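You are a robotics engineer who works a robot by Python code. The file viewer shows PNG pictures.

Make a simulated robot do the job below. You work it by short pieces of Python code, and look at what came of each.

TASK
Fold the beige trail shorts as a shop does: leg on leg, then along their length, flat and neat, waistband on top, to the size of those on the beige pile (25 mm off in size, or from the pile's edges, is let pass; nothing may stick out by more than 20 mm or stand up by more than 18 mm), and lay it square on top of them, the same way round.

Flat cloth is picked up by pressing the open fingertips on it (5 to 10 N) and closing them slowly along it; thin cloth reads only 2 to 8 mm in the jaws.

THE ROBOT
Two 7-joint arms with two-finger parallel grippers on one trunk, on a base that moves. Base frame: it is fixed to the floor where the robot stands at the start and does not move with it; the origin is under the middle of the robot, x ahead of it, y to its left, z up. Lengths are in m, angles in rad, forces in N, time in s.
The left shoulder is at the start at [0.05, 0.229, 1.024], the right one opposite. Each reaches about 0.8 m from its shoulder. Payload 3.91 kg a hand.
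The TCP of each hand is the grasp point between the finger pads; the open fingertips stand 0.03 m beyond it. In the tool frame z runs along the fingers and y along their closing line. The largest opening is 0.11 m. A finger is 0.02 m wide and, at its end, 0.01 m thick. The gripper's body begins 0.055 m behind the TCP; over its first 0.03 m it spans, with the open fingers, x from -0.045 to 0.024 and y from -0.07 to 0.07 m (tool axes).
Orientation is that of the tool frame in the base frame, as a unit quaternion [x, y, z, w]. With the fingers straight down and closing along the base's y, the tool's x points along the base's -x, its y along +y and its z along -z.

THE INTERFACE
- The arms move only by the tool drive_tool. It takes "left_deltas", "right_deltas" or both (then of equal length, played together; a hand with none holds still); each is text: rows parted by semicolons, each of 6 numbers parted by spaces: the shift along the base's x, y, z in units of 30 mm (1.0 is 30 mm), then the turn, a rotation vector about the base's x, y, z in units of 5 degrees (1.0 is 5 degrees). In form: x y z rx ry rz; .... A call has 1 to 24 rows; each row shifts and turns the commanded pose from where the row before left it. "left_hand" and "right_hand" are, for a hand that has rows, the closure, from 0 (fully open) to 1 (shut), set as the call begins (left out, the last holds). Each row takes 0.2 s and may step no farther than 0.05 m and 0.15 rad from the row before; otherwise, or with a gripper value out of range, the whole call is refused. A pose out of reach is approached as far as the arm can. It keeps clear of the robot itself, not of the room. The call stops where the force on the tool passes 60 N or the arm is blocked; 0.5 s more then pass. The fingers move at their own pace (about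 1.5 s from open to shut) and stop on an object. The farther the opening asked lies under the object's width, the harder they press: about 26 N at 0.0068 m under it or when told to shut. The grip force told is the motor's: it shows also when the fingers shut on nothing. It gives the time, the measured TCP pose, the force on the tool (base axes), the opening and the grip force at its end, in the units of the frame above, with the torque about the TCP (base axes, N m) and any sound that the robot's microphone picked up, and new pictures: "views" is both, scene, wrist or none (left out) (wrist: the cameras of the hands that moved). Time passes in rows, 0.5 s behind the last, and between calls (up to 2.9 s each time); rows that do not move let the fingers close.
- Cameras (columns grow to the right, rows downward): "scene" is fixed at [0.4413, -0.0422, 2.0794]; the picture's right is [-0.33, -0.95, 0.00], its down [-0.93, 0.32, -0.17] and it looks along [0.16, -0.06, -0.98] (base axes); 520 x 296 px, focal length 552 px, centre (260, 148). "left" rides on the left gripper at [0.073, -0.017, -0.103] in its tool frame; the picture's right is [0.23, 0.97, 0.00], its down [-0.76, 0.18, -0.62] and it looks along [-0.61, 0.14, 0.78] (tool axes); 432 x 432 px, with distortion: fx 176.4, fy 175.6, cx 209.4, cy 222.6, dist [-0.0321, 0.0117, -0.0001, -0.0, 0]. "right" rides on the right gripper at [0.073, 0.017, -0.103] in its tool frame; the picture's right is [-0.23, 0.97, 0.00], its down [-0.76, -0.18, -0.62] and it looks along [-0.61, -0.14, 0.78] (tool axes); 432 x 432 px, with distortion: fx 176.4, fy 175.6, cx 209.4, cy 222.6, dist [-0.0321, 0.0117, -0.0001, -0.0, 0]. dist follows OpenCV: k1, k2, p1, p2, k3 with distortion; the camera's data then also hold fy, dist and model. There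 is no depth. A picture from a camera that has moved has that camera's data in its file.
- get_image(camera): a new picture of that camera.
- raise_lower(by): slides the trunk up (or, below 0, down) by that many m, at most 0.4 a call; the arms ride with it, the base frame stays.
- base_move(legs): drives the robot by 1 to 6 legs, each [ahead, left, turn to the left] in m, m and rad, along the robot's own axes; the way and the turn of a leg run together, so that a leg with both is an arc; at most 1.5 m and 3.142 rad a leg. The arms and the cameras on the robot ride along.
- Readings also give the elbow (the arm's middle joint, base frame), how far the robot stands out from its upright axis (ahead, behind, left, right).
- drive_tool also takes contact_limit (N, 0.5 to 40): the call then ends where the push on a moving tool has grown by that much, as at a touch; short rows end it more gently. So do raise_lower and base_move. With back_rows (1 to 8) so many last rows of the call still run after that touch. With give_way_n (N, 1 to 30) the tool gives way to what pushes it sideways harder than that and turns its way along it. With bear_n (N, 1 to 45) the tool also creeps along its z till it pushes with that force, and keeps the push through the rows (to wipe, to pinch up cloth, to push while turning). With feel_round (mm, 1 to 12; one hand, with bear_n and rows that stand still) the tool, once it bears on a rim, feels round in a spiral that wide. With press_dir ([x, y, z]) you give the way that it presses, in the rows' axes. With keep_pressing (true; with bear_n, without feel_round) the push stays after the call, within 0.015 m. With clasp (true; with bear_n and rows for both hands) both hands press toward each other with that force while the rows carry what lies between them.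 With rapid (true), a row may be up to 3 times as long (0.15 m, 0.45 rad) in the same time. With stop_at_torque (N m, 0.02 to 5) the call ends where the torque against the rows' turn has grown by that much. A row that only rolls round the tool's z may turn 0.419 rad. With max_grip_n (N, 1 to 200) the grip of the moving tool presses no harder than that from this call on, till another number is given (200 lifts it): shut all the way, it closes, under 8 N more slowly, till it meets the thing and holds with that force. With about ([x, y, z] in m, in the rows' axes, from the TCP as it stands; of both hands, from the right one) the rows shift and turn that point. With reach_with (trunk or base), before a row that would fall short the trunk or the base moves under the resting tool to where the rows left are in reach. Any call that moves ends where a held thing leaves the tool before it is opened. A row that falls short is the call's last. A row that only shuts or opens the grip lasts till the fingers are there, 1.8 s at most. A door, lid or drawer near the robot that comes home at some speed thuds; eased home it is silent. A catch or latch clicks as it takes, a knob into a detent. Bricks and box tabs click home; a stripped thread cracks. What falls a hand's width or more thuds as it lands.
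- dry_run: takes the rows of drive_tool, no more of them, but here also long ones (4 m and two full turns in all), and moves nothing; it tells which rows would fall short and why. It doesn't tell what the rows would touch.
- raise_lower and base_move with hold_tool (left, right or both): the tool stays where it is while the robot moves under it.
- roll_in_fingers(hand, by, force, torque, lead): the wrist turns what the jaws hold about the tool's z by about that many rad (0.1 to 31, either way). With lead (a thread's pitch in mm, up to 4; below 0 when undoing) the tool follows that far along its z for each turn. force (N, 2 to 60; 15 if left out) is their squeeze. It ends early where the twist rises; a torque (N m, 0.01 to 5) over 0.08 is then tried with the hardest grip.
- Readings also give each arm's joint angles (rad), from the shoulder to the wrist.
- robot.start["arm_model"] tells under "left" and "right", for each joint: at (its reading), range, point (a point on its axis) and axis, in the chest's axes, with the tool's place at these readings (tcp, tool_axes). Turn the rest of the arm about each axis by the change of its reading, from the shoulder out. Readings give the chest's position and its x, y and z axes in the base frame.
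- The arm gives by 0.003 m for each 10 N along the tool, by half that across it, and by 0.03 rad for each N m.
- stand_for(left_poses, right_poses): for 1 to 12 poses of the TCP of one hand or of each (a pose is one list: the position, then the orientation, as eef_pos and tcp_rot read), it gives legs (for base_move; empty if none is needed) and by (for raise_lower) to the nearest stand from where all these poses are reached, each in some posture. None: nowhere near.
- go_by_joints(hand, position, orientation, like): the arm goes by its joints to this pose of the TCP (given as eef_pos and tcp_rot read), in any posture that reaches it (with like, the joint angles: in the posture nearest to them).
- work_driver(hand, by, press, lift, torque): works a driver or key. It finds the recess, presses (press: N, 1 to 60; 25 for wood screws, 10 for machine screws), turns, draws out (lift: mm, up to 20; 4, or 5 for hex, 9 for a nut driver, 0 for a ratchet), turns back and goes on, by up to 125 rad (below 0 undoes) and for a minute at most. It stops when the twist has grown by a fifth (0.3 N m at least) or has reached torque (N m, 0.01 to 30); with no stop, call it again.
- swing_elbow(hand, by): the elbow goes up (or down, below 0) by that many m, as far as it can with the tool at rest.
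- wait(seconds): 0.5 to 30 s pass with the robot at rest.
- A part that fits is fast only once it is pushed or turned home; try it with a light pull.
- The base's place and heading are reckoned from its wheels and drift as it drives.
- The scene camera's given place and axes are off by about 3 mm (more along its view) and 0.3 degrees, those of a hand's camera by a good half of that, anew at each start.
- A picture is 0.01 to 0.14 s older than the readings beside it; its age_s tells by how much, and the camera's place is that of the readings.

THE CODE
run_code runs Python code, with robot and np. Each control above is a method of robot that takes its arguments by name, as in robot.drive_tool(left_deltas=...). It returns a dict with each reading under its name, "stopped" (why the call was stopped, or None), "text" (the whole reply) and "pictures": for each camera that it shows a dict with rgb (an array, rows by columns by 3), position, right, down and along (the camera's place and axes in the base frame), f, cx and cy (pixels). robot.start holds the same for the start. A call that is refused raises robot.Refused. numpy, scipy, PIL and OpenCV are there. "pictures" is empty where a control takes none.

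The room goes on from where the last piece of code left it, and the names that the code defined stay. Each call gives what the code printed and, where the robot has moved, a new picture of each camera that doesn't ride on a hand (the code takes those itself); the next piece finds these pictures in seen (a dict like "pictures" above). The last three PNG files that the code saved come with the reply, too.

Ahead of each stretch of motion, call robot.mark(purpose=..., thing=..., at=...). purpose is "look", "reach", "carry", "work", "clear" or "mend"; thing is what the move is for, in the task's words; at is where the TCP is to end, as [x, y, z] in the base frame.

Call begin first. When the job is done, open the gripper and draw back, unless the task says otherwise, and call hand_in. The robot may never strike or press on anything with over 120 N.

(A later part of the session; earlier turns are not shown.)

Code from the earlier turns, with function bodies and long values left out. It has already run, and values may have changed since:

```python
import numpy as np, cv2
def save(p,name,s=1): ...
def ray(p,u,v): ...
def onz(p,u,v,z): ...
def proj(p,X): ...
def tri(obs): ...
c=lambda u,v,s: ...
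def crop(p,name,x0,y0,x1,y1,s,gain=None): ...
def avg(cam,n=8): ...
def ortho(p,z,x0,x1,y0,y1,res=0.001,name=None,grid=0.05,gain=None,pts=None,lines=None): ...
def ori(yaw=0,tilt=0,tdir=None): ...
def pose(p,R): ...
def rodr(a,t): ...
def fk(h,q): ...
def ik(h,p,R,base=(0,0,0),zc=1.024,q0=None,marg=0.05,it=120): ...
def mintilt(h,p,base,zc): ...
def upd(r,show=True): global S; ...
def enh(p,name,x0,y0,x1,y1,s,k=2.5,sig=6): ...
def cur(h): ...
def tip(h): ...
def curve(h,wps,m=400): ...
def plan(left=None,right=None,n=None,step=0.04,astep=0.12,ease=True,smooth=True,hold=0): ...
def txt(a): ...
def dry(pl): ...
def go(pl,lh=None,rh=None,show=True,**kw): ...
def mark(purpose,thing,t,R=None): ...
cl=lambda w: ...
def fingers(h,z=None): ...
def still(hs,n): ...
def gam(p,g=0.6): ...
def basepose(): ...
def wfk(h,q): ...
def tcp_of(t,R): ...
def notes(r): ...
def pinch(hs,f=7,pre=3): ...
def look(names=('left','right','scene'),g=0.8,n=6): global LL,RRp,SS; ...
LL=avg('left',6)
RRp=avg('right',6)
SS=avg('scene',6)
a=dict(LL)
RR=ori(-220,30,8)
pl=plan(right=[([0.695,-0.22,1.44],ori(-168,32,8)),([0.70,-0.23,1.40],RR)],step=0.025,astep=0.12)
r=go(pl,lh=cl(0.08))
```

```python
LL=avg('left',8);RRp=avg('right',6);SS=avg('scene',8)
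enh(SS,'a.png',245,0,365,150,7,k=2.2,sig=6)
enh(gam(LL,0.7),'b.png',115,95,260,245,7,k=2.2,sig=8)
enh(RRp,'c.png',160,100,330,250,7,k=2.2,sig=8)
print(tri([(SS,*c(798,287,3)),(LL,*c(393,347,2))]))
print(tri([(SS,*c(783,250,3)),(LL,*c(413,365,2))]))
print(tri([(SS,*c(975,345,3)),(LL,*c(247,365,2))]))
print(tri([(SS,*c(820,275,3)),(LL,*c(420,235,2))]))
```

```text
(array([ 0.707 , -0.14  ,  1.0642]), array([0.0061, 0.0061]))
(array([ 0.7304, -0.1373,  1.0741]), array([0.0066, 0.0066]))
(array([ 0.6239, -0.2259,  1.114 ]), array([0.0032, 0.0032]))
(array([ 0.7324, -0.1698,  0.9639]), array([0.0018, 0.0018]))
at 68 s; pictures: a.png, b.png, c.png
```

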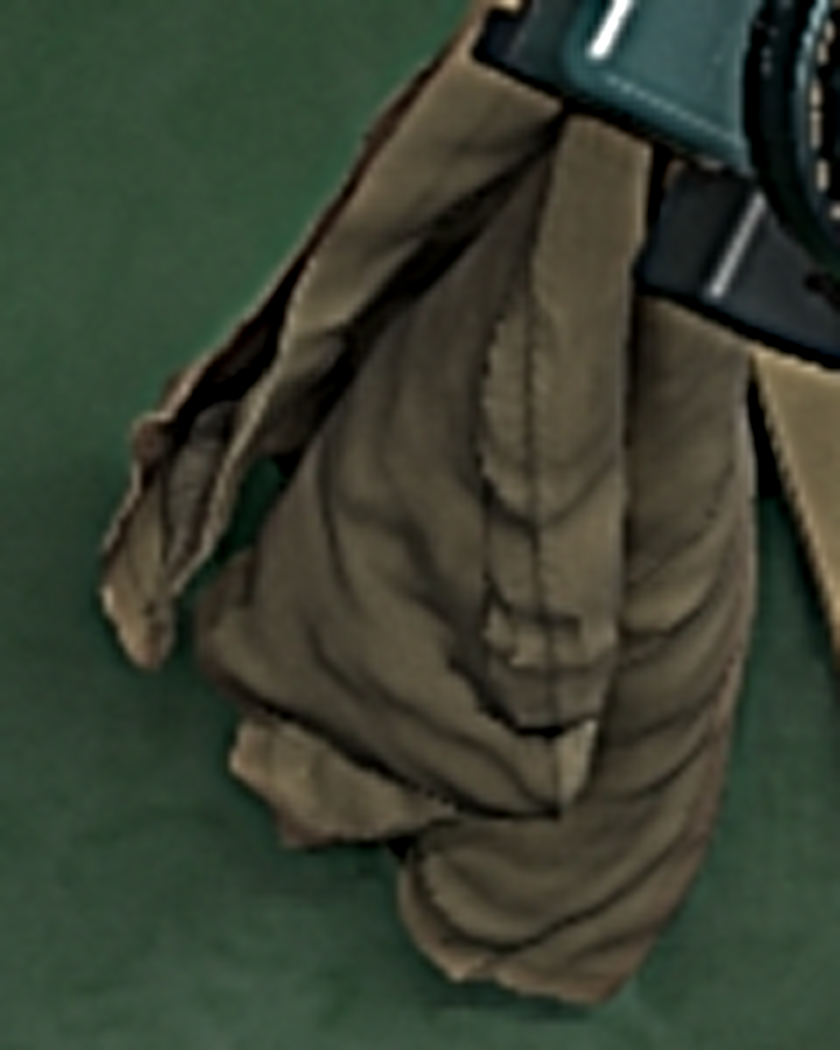

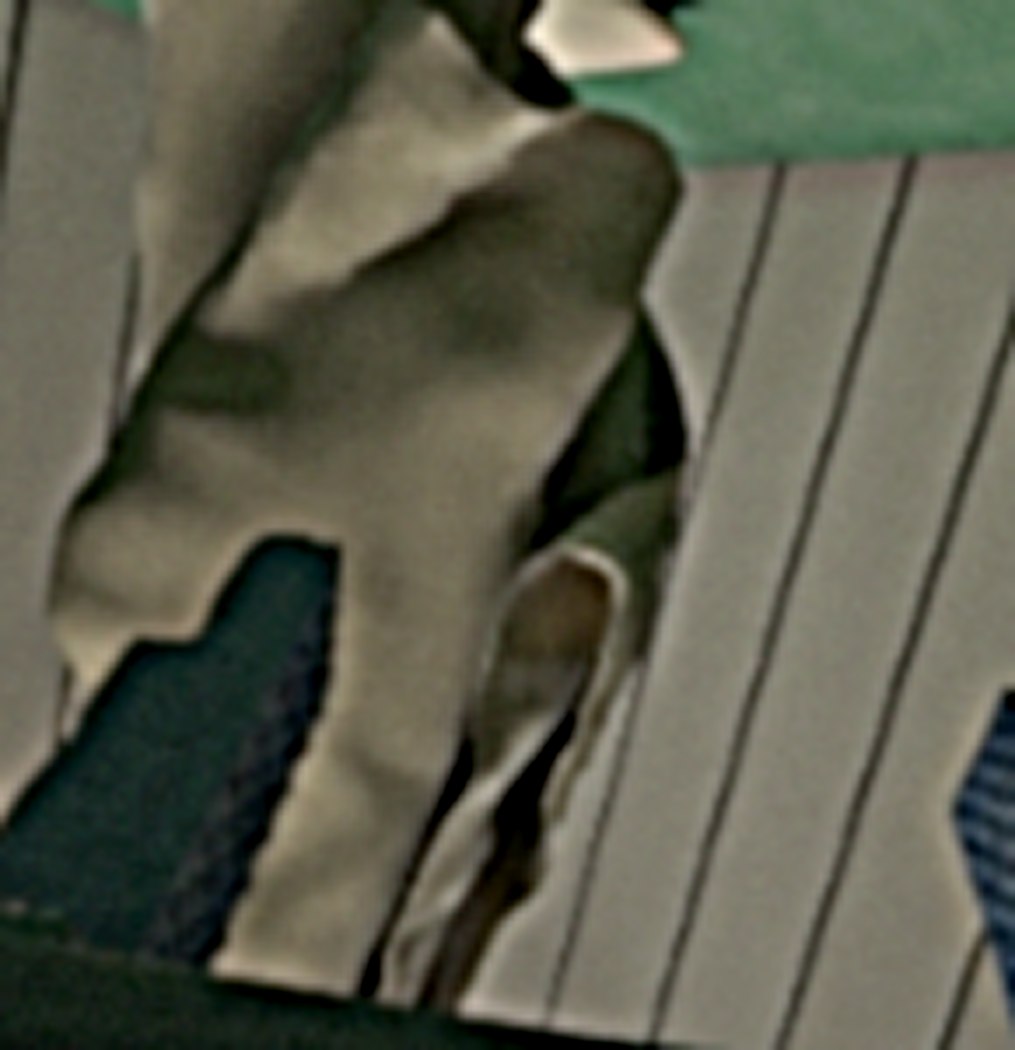

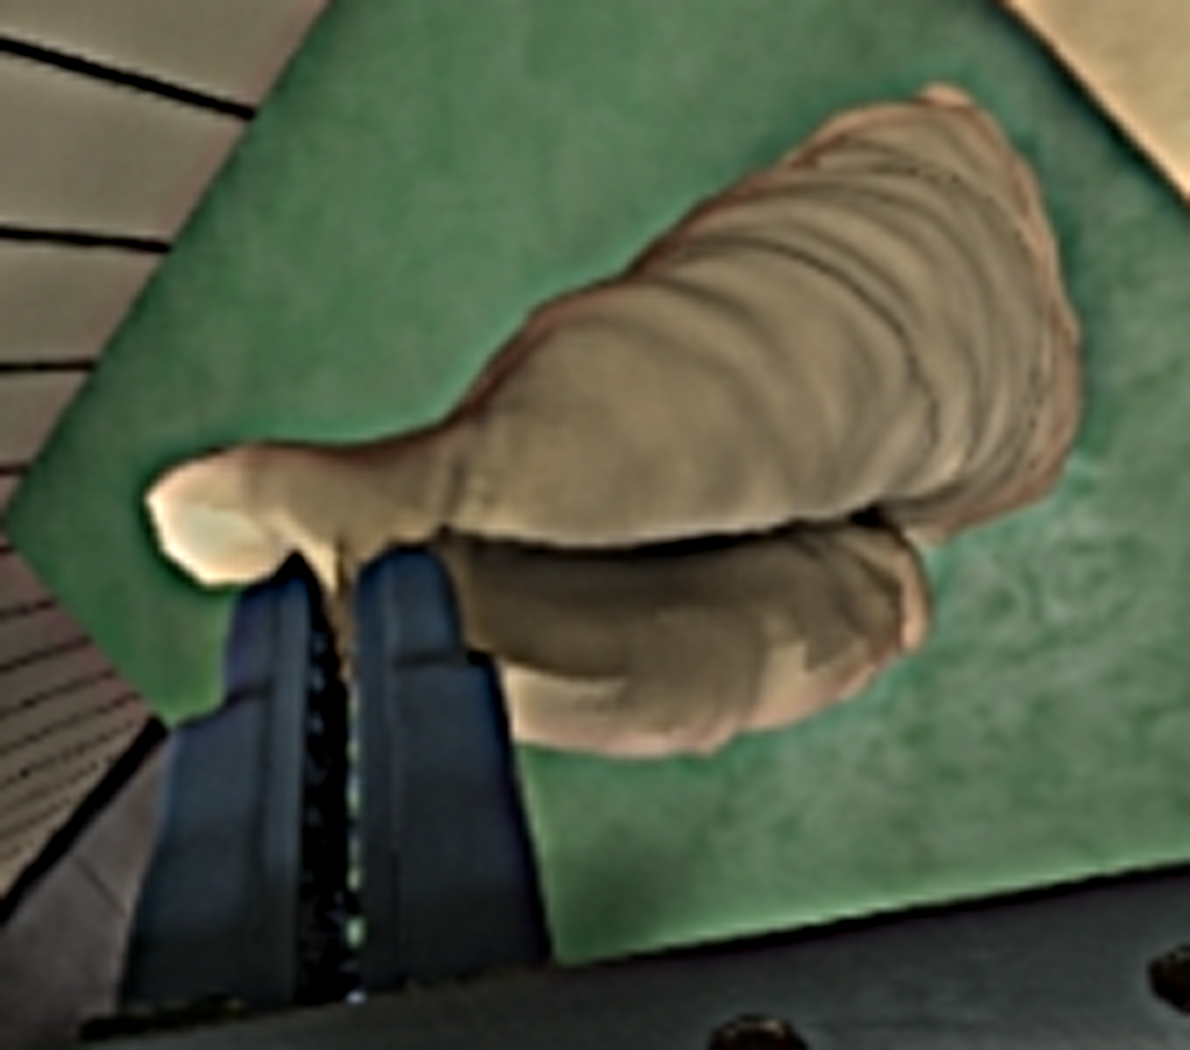

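```python
LA=LL;SA=SS
RL=ori(135,80,-45)
pl=plan(left=[([0.64,-0.02,1.08],ori(10,71,-52)),([0.65,-0.05,1.08],ori(72,76,-48)),([0.662,-0.088,1.085],RL)],astep=0.145,ease=False)
dry(pl)
```

```text
rows 22
every row is in reach
at 68 s; pictures: scene
```

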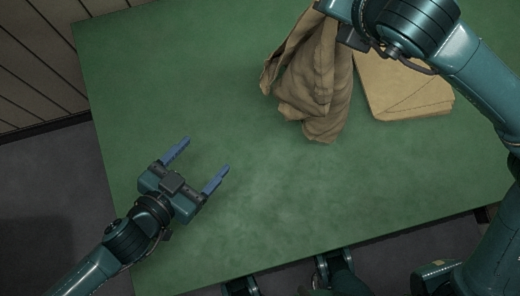

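```python
mark('reach','beige trail shorts',[0.662,-0.088,1.085],RL)
r=go(pl,lh=cl(0.06));notes(r)
LL=avg('left',8);SS=avg('scene',6)
save(gam(LL,0.7),'a.png',2)
enh(gam(LL,0.7),'b.png',130,60,300,250,5,k=2.2,sig=8)
enh(SS,'c.png',200,0,365,190,5,k=2.2,sig=6)
print(proj(LL,[0.707,-0.14,1.064]))
```

```text
t 73.0 stop None base [0.1816, -0.0828, -0.003] chest z 1.1746
  left [0.6408, -0.067, 1.09] [0.708, -0.292, 0.594, 0.246] F [-2.1, -2.3, -0.8] w 0.0598 g 0.1 elb [0.408, 0.3028, 0.9689] q [0.648, 0.571, -0.766, 2.281, -2.7, 0.862, 0.51]
  right [0.6854, -0.2315, 1.4253] [0.907, -0.33, 0.232, -0.121] F [-2.0, -0.4, -3.0] w 0.0036 g 26.0 elb [0.4101, -0.406, 1.411] q [2.51, 0.377, -1.733, 1.026, -1.183, 1.724, 1.374]
[[211.51336938 171.90259507]]
at 73 s; pictures: scene, a.png, b.png, c.png
```

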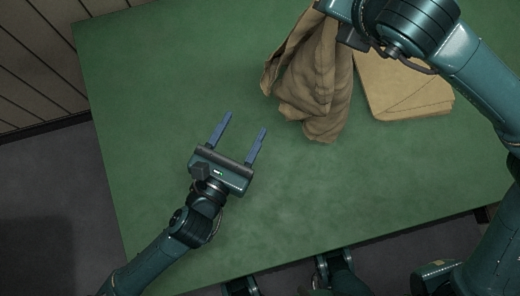

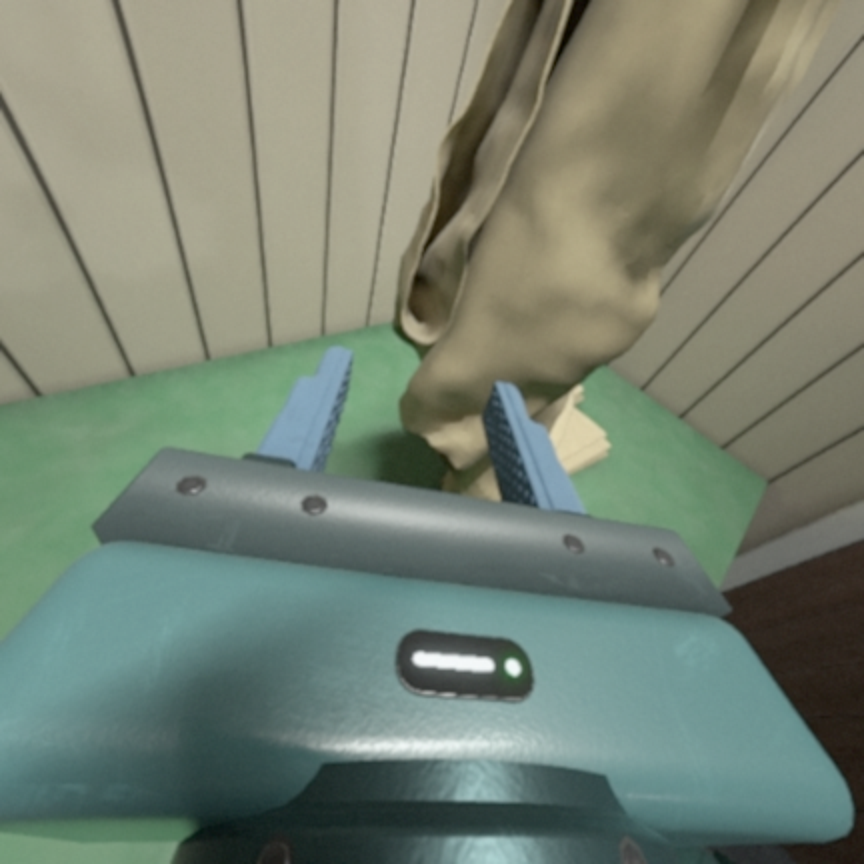

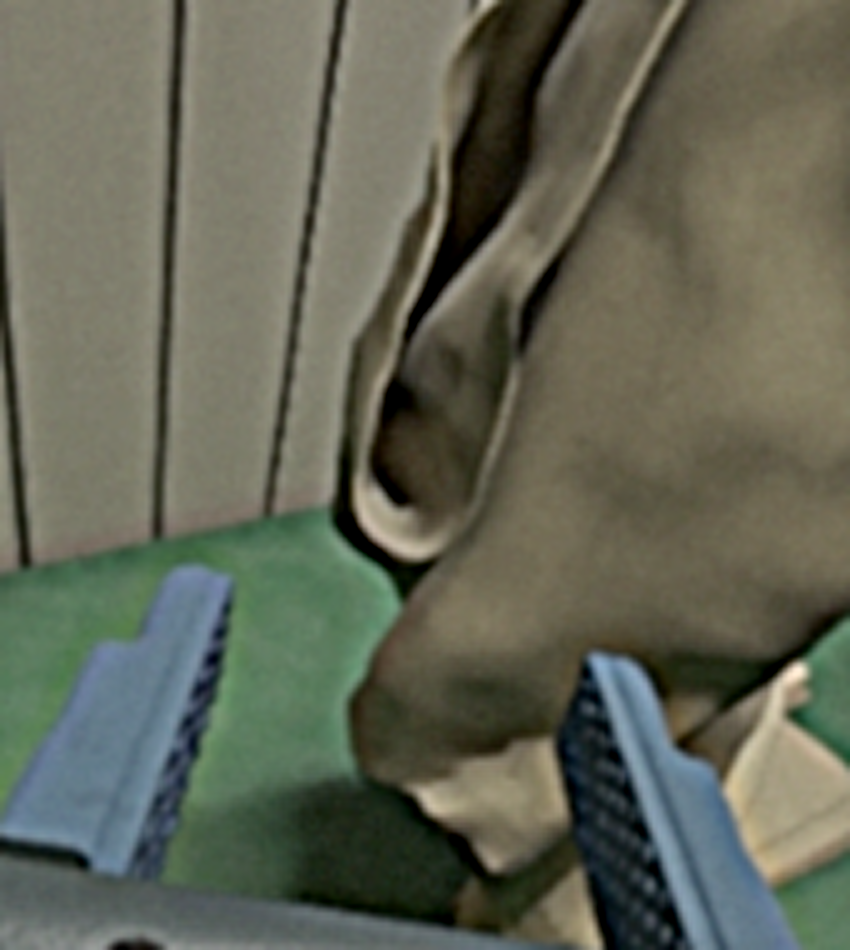

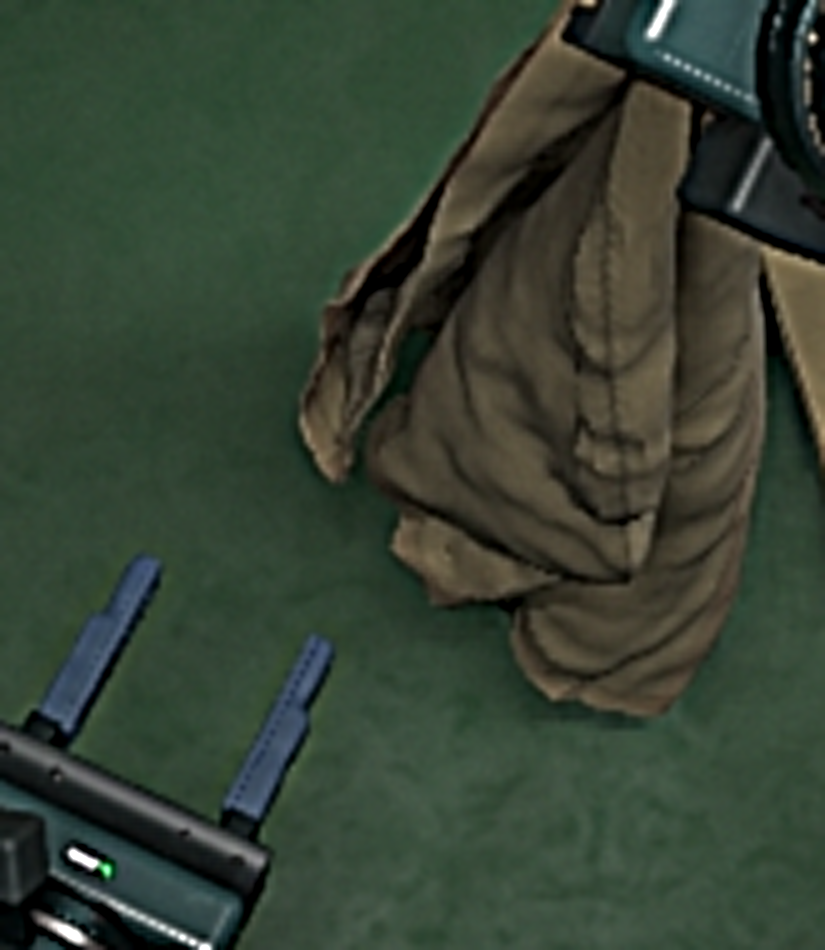

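```python
cc=lambda u,v,s,x0,y0:((u+.5)/s-.5+x0,(v+.5)/s-.5+y0)
X1=tri([(LA,*cc(575,549,7,115,95)),(LL,*cc(418,560,5,130,60))]);print(X1)
X2=tri([(SS,*cc(335,482,5,200,0)),(LL,*cc(418,560,5,130,60))]);print(X2)
X3=tri([(SS,*cc(335,482,5,200,0)),(LA,*cc(575,549,7,115,95)),(LL,*cc(418,560,5,130,60))]);print(X3)
p,R=cur('left')
for X in (X1,X2,X3): print(R.inv().apply(X[0]-p))
# fingertips as seen by the scene camera
for s in (1,-1): print(proj(SS,p+R.apply([0,s*0.035,0.03])))
print(cc(148,558,5,200,0),cc(322,637,5,200,0))
# rim higher up
print(tri([(SS,*cc(312,385,5,200,0)),(LL,*cc(385,375,5,130,60))]),tri([(SS,*cc(385,365,5,200,0)),(LL,*cc(518,350,5,130,60))]))
```

```text
(array([ 0.7099, -0.1398,  1.0643]), array([0.0042, 0.0042]))
(array([ 0.703 , -0.143 ,  1.0644]), array([0.0033, 0.0033]))
(array([ 0.7064, -0.141 ,  1.064 ]), array([0.0072, 0.0078, 0.001 ]))
[-0.00793809  0.00276377  0.10326901]
[-0.00830514  0.00990086  0.10066379]
[-0.00852101  0.00608374  0.10171401]
[[261.50902402 129.99366133]]
[[227.42560978 113.82782919]]
(229.2, 111.2) (264.0, 127.0)
(array([ 0.7305, -0.1448,  1.097 ]), array([0.0012, 0.0012])) (array([ 0.723 , -0.1739,  1.1052]), array([0.0029, 0.0029]))
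at 73 s; pictures: none, as the robot has not moved
```

```python
RL=ori(137,63,-43)
tg=np.array([0.731,-0.159,1.061])
mark('reach','beige trail shorts',tg,RL)
pl=plan(left=[([0.692,-0.122,1.087],ori(137,66,-43)),(tg,RL)],step=0.02,astep=0.1)
r=go(pl,lh=cl(0.055));notes(r)
LL=avg('left',4);SS=avg('scene',4)
enh(gam(LL,0.7),'b.png',130,60,300,250,5,k=2.2,sig=8)
enh(SS,'c.png',200,0,365,190,5,k=2.2,sig=6)
```

```text
t 74.7 stop None base [0.1816, -0.0828, -0.003] chest z 1.1746
  left [0.7117, -0.1411, 1.0749] [0.792, -0.315, 0.487, 0.192] F [-1.3, -2.1, -0.7] w 0.0547 g 0.0 elb [0.4881, 0.215, 1.0101] q [0.955, 0.271, -0.904, 1.873, -2.573, 1.131, 0.457]
  right [0.6854, -0.2317, 1.4252] [0.907, -0.33, 0.232, -0.121] F [-1.9, -0.4, -3.1] w 0.0036 g 25.8 elb [0.4101, -0.406, 1.411] q [2.51, 0.377, -1.733, 1.026, -1.183, 1.724, 1.374]
at 76 s; pictures: scene, b.png, c.png
```

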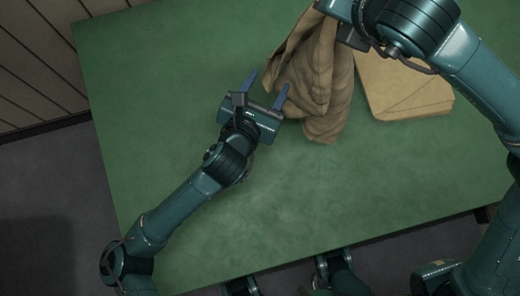

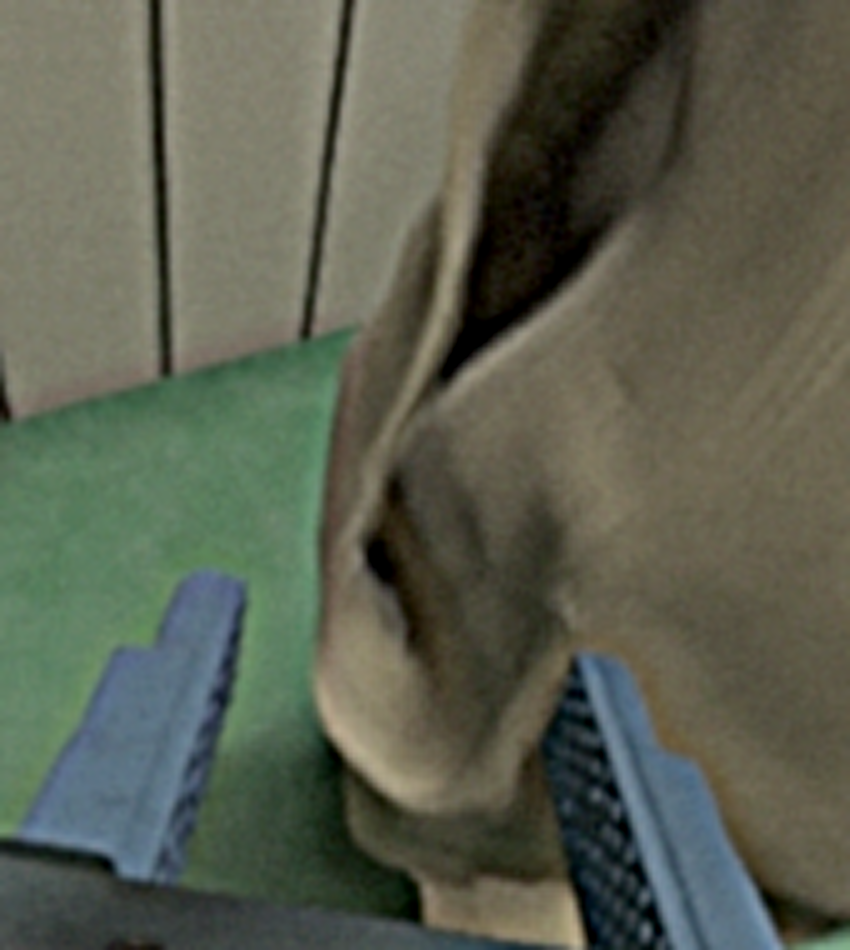

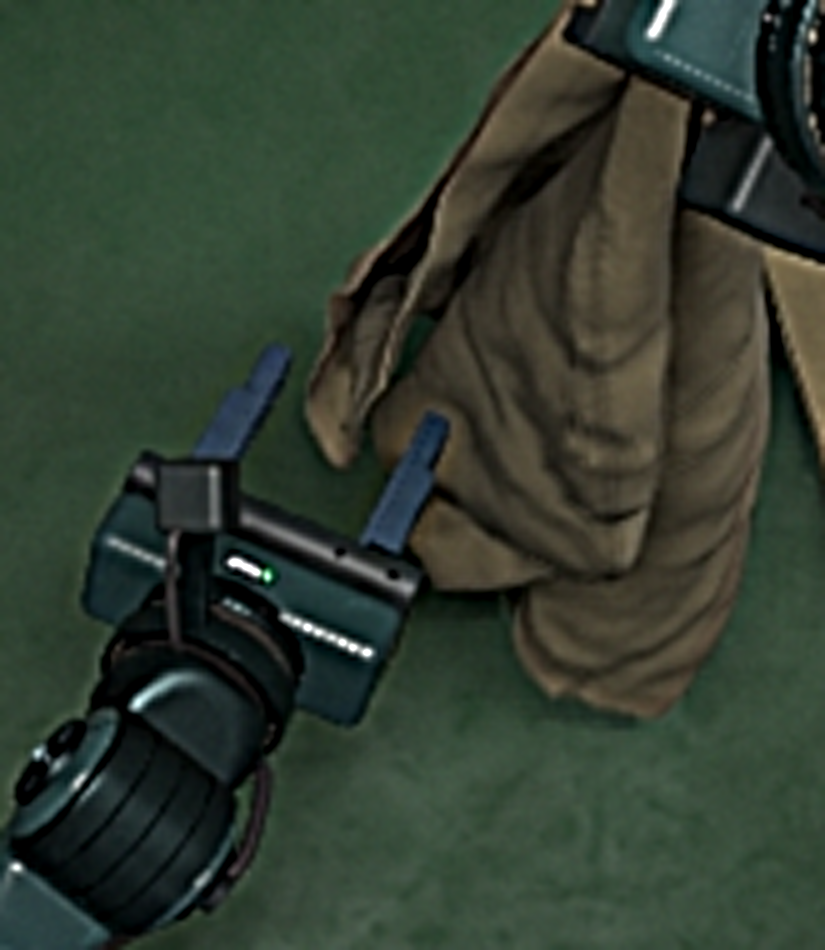

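```python
p,R=cur('left')
SS2=dict(SS);SS2['cx']=SS['cx']+2.2;SS2['cy']=SS['cy']-2.8
for a,b_ in (((343,468),(435,812)),((306,412),(325,680)),((322,360),(378,500)),((385,370),(570,610))):
    X=tri([(SS2,*cc(*a,5,200,0)),(LL,*cc(*b_,5,130,60))]);print(X,R.inv().apply(X[0]-p).round(4))
for z in (0,0.015,0.03):
    print(z,[((proj(LL,p+R.apply([x,0.005,z]))[0]-[130,60])*5).round() for x in (-0.01,0,0.01)])
```

```text
(array([ 0.7017, -0.1433,  1.0715]), array([0.003, 0.003])) [-0.0056  0.0085 -0.0036]
(array([ 0.7203, -0.1342,  1.0916]), array([0.0022, 0.0022])) [ 0.0156 -0.011  -0.0062]
(array([ 0.7306, -0.1449,  1.1092]), array([0.0008, 0.0008])) [ 0.038  -0.0103 -0.0009]
(array([ 0.7182, -0.1679,  1.095 ]), array([0.0046, 0.0046])) [0.0284 0.015  0.0115]
0 [array([412., 831.]), array([428., 779.]), array([446., 722.])]
0.015 [array([411., 773.]), array([426., 723.]), array([442., 669.])]
0.03 [array([410., 724.]), array([423., 676.]), array([438., 624.])]
at 76 s; pictures: none, as the robot has not moved
```

```python
mark('work','beige trail shorts',tip('left'),RL)
r=go(still(['left'],5),lh=1.0);notes(r)
LL=avg('left',4)
enh(gam(LL,0.7),'b.png',130,60,300,250,5,k=2.2,sig=8)
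RLf=ori(88,0);RRf=ori(-90,0)
pl=plan(left=[([0.72,-0.07,1.14],ori(125,50,-50)),([0.70,0.03,1.25],ori(105,35,-40)),([0.69,0.09,1.35],ori(90,30,-10))],
        right=[([0.70,-0.23,1.40],ori(-180,30,8)),([0.695,-0.235,1.38],ori(-135,30,8)),([0.69,-0.24,1.35],ori(-90,30,5))],step=0.03,astep=0.12)
dry(pl)
```

```text
t 77.7 stop None base [0.1816, -0.0828, -0.003] chest z 1.1746
  left [0.7118, -0.1408, 1.0746] [0.792, -0.314, 0.487, 0.191] F [-1.3, -2.2, -0.7] w 0.0032 g 26.1 elb [0.4881, 0.215, 1.0101] q [0.955, 0.272, -0.904, 1.873, -2.573, 1.131, 0.456]
  right [0.6854, -0.2317, 1.4253] [0.907, -0.33, 0.232, -0.121] F [-2.0, -0.4, -3.0] w 0.0036 g 25.7 elb [0.4099, -0.407, 1.4109] q [2.51, 0.377, -1.733, 1.026, -1.183, 1.724, 1.374]
rows 20
every row is in reach
at 79 s; pictures: scene, b.png
```

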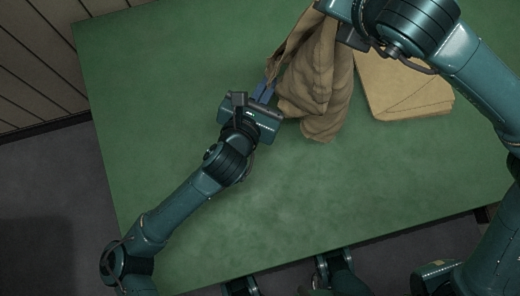

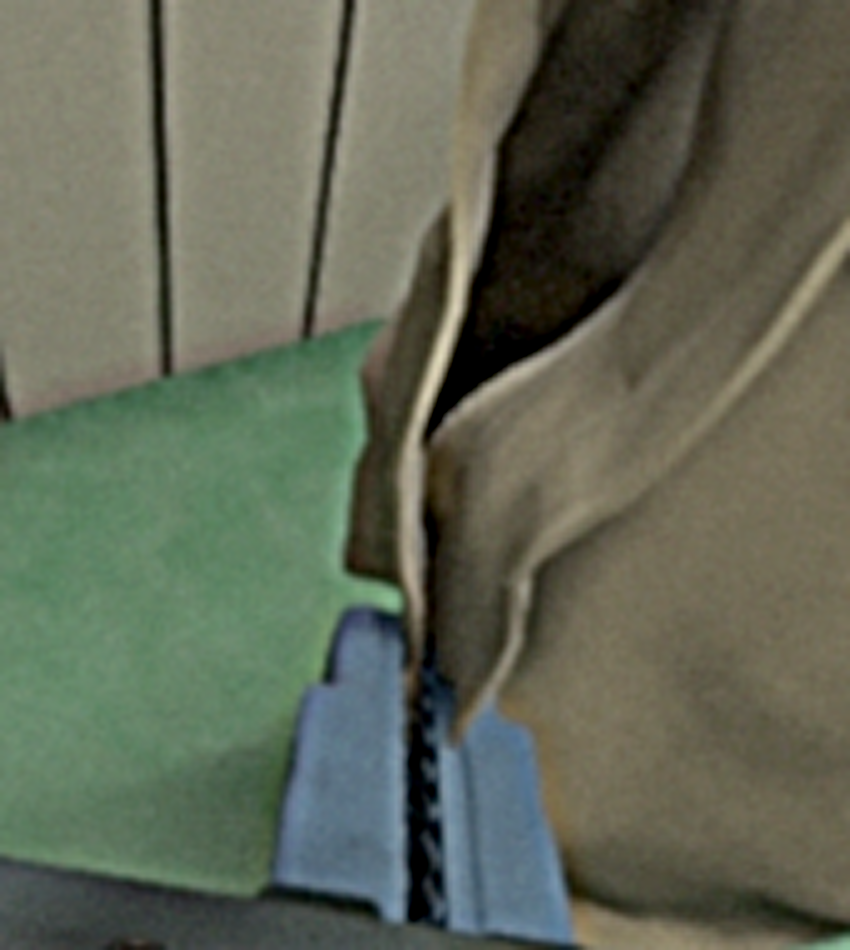

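```python
mark('work','beige trail shorts',[0.69,0.09,1.35],ori(90,30,-10))
r=go(pl);notes(r)
for i in range(12): robot.get_image(camera='left')
look(n=3)
```

```text
t 83.1 stop None base [0.1816, -0.0828, -0.003] chest z 1.1753
  left [0.6752, 0.0926, 1.3759] [-0.683, 0.683, -0.21, 0.15] F [-0.8, -1.2, -1.9] w 0.0032 g 26.0 elb [0.4418, 0.296, 1.352] q [2.258, 0.562, -1.368, 1.325, -1.438, 1.831, -0.744]
  right [0.6745, -0.24, 1.3762] [0.685, 0.682, 0.196, 0.167] F [-2.0, 0.5, -1.5] w 0.0032 g 25.7 elb [0.422, -0.4471, 1.381] q [2.403, 0.52, -1.604, 1.312, -1.309, 1.728, -0.744]
at 87 s; pictures: scene, a.png, b.png, c.png
```

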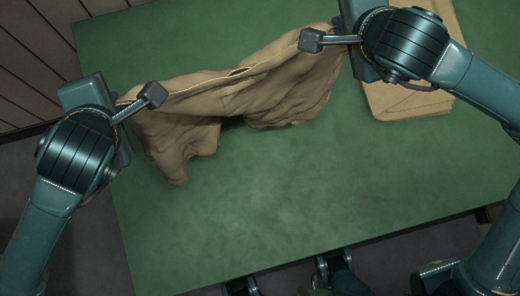

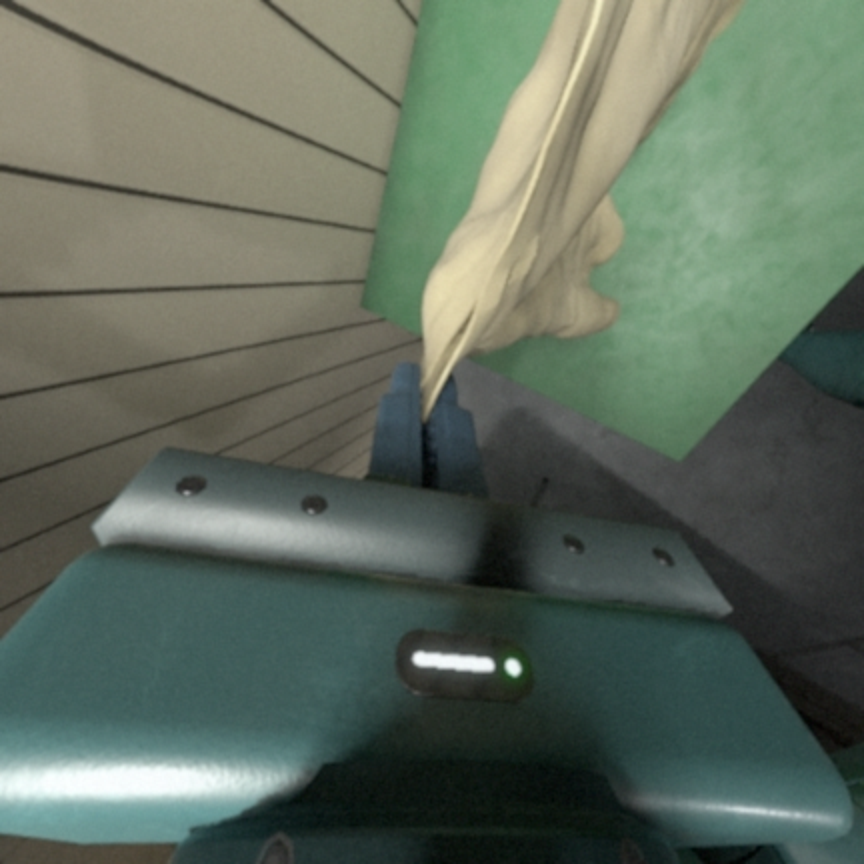

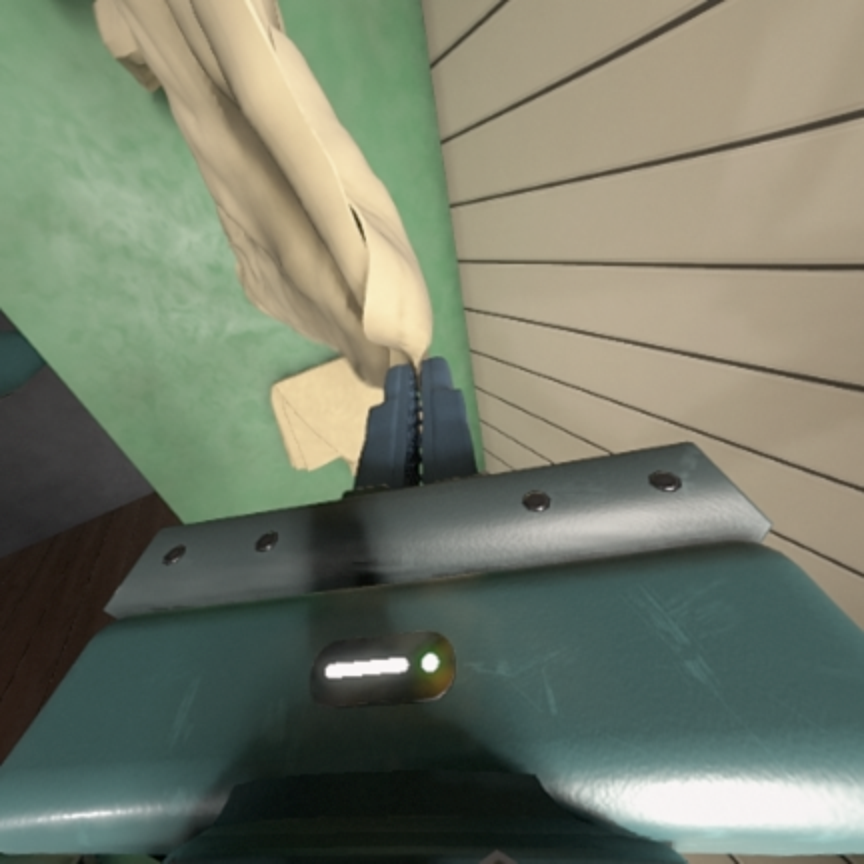

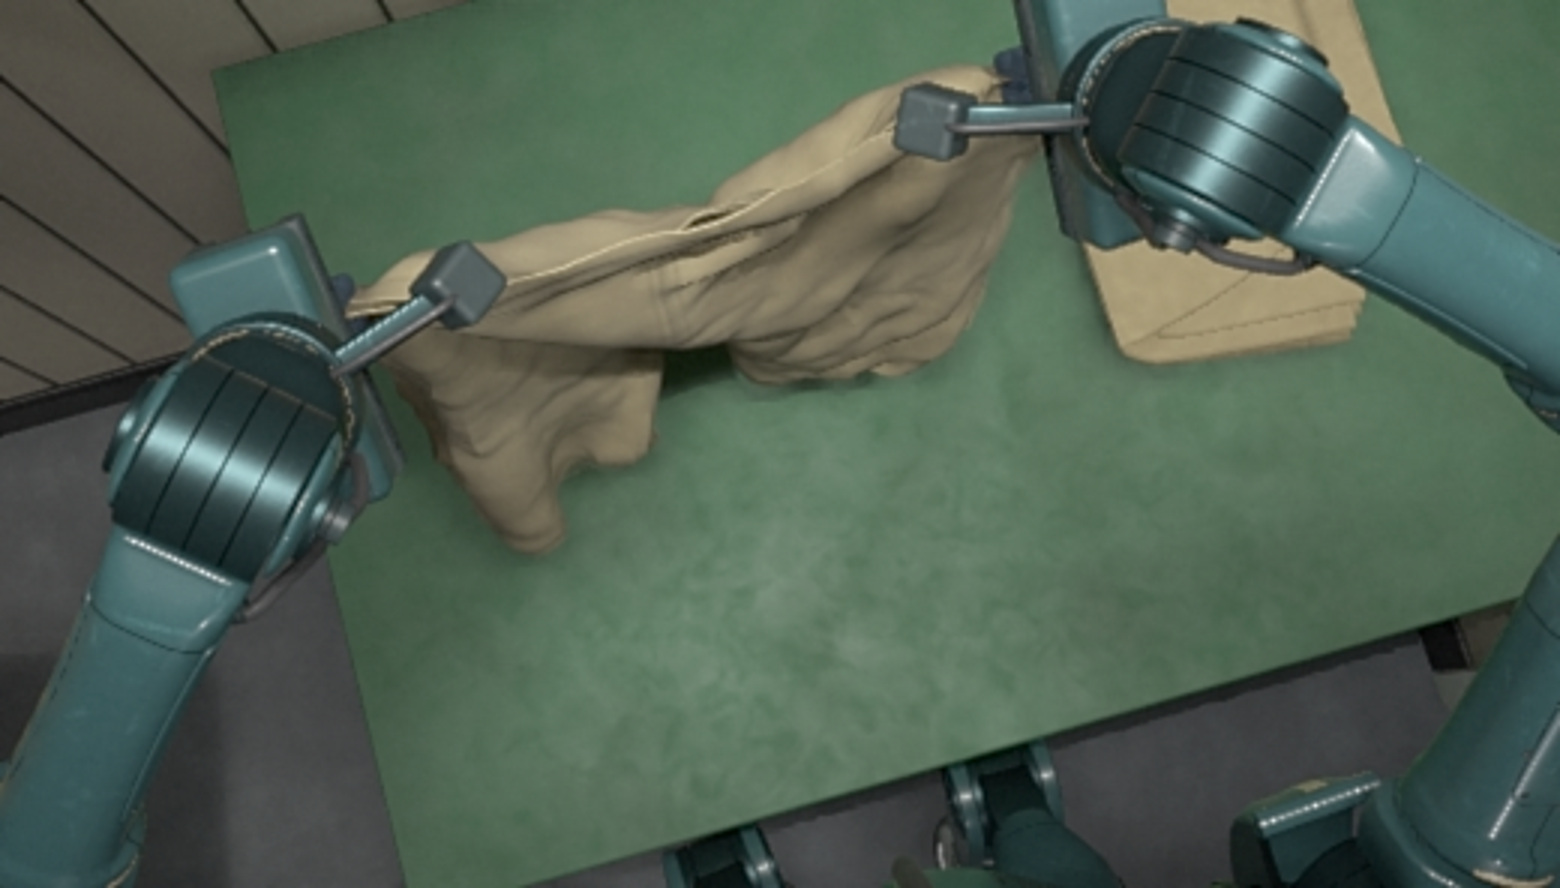

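```python
print(tri([(SS,*c(540,552,3)),(LL,*c(616,318,2))]))
print(tri([(SS,*c(640,463,3)),(LL,*c(621,240,2))]))
print(tri([(SS,*c(925,366,3)),(RRp,*c(243,290,2))]))
yc=-0.08;hw=0.175
def both(x,z,t,hw=hw,yc=yc): return ([x,yc+hw,z],ori(90,t,0)),([x,yc-hw,z],ori(-90,t,0))
W=[both(0.85,1.36,48),both(0.965,1.335,62)]
pl=plan(left=[w[0] for w in W],right=[w[1] for w in W],step=0.035)
dry(pl)
W2=W+[both(0.92,1.27,58),both(0.70,1.07,40),both(0.52,0.90,18),both(0.45,0.825,8)]
dry(plan(left=[w[0] for w in W2],right=[w[1] for w in W2],step=0.045))
```

```text
(array([0.619 , 0.0768, 0.9043]), array([0.0012, 0.0012]))
(array([ 0.6583, -0.0103,  0.8995]), array([0.0014, 0.0014]))
(array([ 0.6581, -0.2234,  0.9069]), array([0.0037, 0.0037]))
rows 9
every row is in reach
rows 27
every row is in reach
at 89 s; pictures: scene
```

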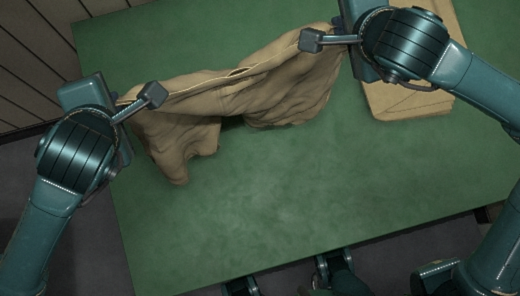

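```python
W=[both(0.84,1.335,46,hw=0.172),both(0.97,1.295,60,hw=0.176)]
pl=plan(left=[w[0] for w in W],right=[w[1] for w in W],step=0.035)
mark('work','beige trail shorts',W[-1][0][0],W[-1][0][1])
r=go(pl);notes(r)
for i in range(8): robot.get_image(camera='left')
look(n=2)
```

```text
t 91.9 stop None base [0.1816, -0.0828, -0.003] chest z 1.1753
  left [0.9451, 0.095, 1.3096] [-0.61, 0.615, -0.352, 0.354] F [-2.6, -3.4, -1.9] w 0.0032 g 25.9 elb [0.5189, 0.191, 1.2899] q [1.95, 0.206, -1.503, 0.597, -1.909, 0.997, -1.108]
  right [0.9446, -0.2556, 1.3094] [0.611, 0.613, 0.356, 0.351] F [-3.5, 2.8, -1.0] w 0.0032 g 25.6 elb [0.5141, -0.3529, 1.3018] q [2.0, 0.201, -1.684, 0.597, -1.745, 0.941, -1.084]
at 95 s; pictures: scene, a.png, b.png, c.png
```

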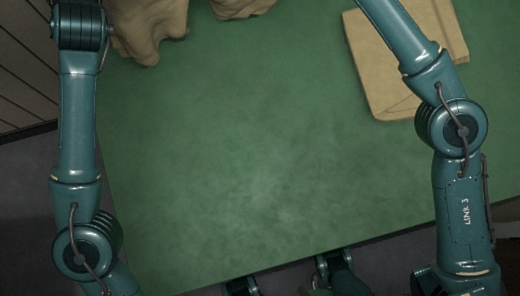

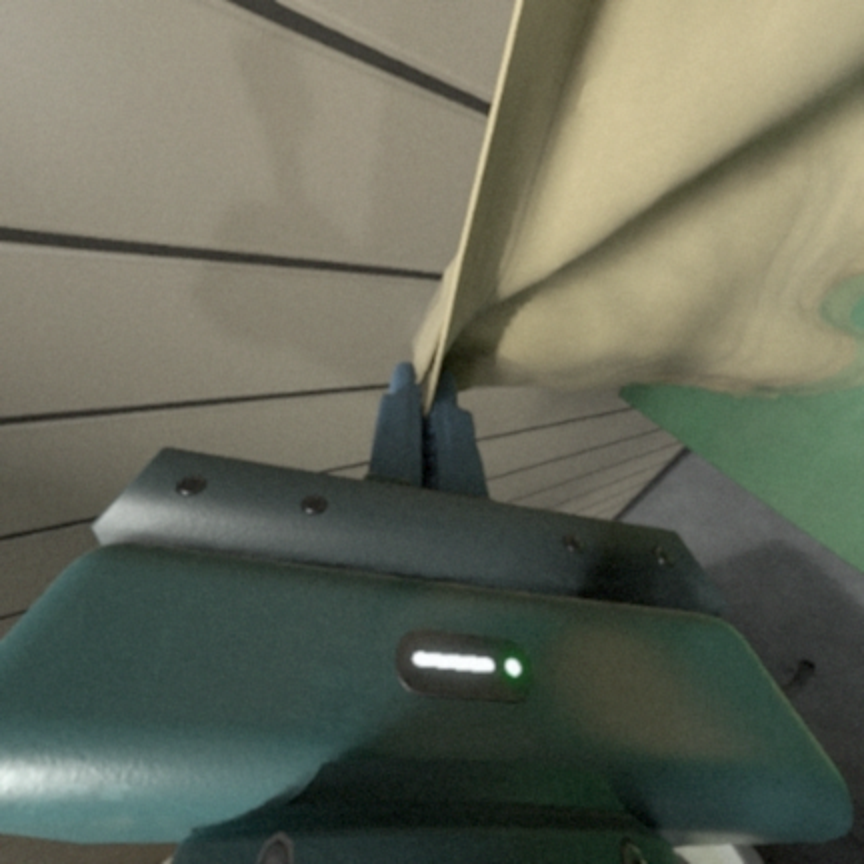

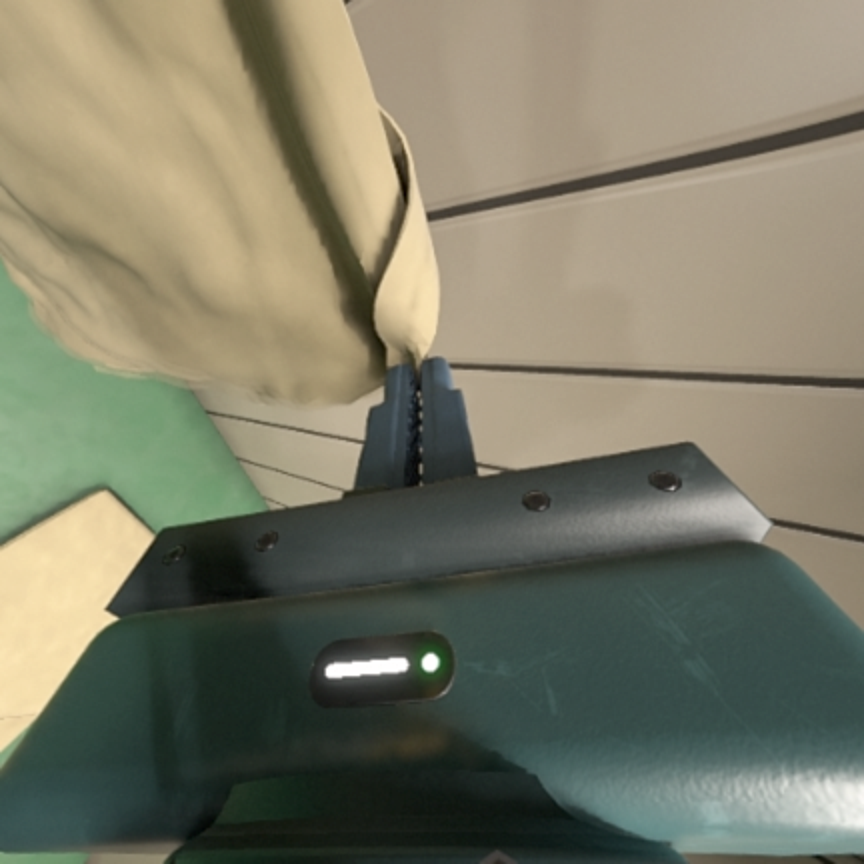

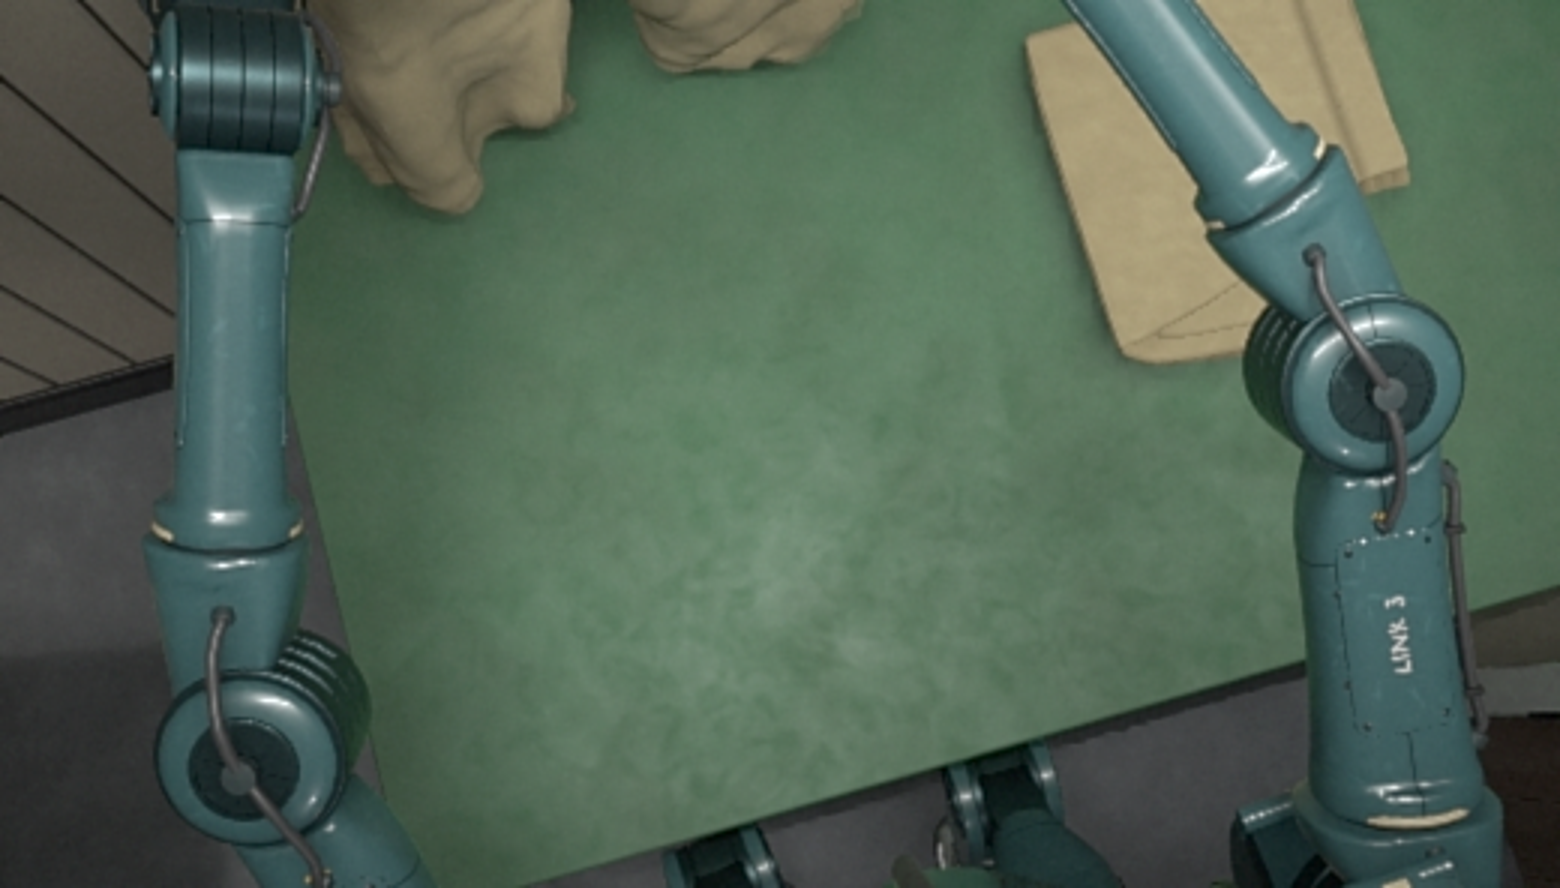

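```python
h_=0.173
W=[both(0.89,1.26,55,hw=h_),both(0.78,1.18,46,hw=h_),both(0.62,1.02,32,hw=h_),both(0.50,0.885,20,hw=h_),both(0.44,0.82,14,hw=h_)]
pl=plan(left=[w[0] for w in W],right=[w[1] for w in W],step=0.037)
dry(pl)
```

```text
rows 21
left hand would fall short: row 17, 18, 19, 20, 21 (row 17: joint 4 at its end (1 is at the shoulder); short by 0.024 m and 0.017 rad; the last pose is in reach with the trunk moved by 0.05 m; with reach_with the robot looks for a place from which the rows are in reach)
right hand would fall short: row 17, 18, 19, 20 (row 17: joint 4 at its end (1 is at the shoulder); short by 0.013 m and 0.017 rad; the last pose is in reach with the trunk moved by 0.05 m; with reach_with the robot looks for a place from which the rows are in reach)
at 98 s; pictures: scene
```

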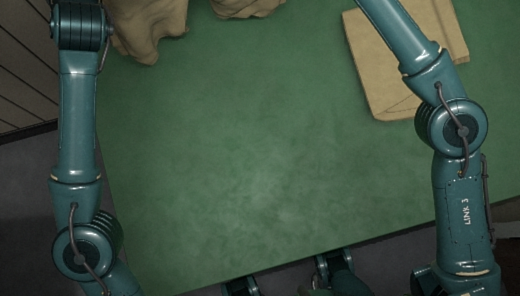

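```python
W=[both(0.89,1.26,52,hw=h_),both(0.78,1.18,40,hw=h_),both(0.62,1.02,20,hw=h_),both(0.50,0.885,6,hw=h_),both(0.44,0.82,2,hw=h_)]
pl=plan(left=[w[0] for w in W],right=[w[1] for w in W],step=0.037)
dry(pl)
```

```text
rows 21
every row is in reach
at 101 s; pictures: scene
```

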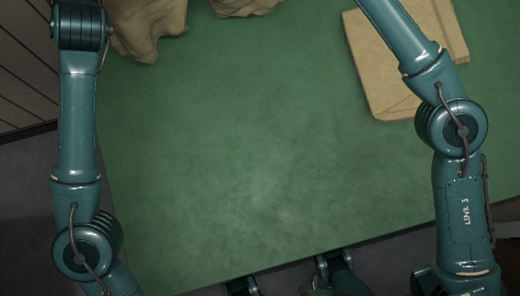

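```python
mark('work','beige trail shorts',W[-1][0][0],W[-1][0][1])
r=go(pl);notes(r)
look(n=4)
```

```text
t 106.2 stop None base [0.1817, -0.0828, -0.003] chest z 1.1764
  left [0.4377, 0.0937, 0.8508] [0.711, -0.703, 0.017, -0.014] F [0.4, -0.8, -0.1] w 0.0032 g 25.8 elb [0.4331, 0.382, 1.1291] q [1.379, 0.915, -2.007, 2.452, -2.161, 1.306, 0.094]
  right [0.4382, -0.2546, 0.8507] [0.708, 0.706, 0.012, 0.014] F [-0.4, 0.7, 0.3] w 0.0032 g 26.4 elb [0.4569, -0.526, 1.166] q [1.58, 0.819, -2.218, 2.443, -2.124, 1.18, 0.175]
at 106 s; pictures: scene, a.png, b.png, c.png
```

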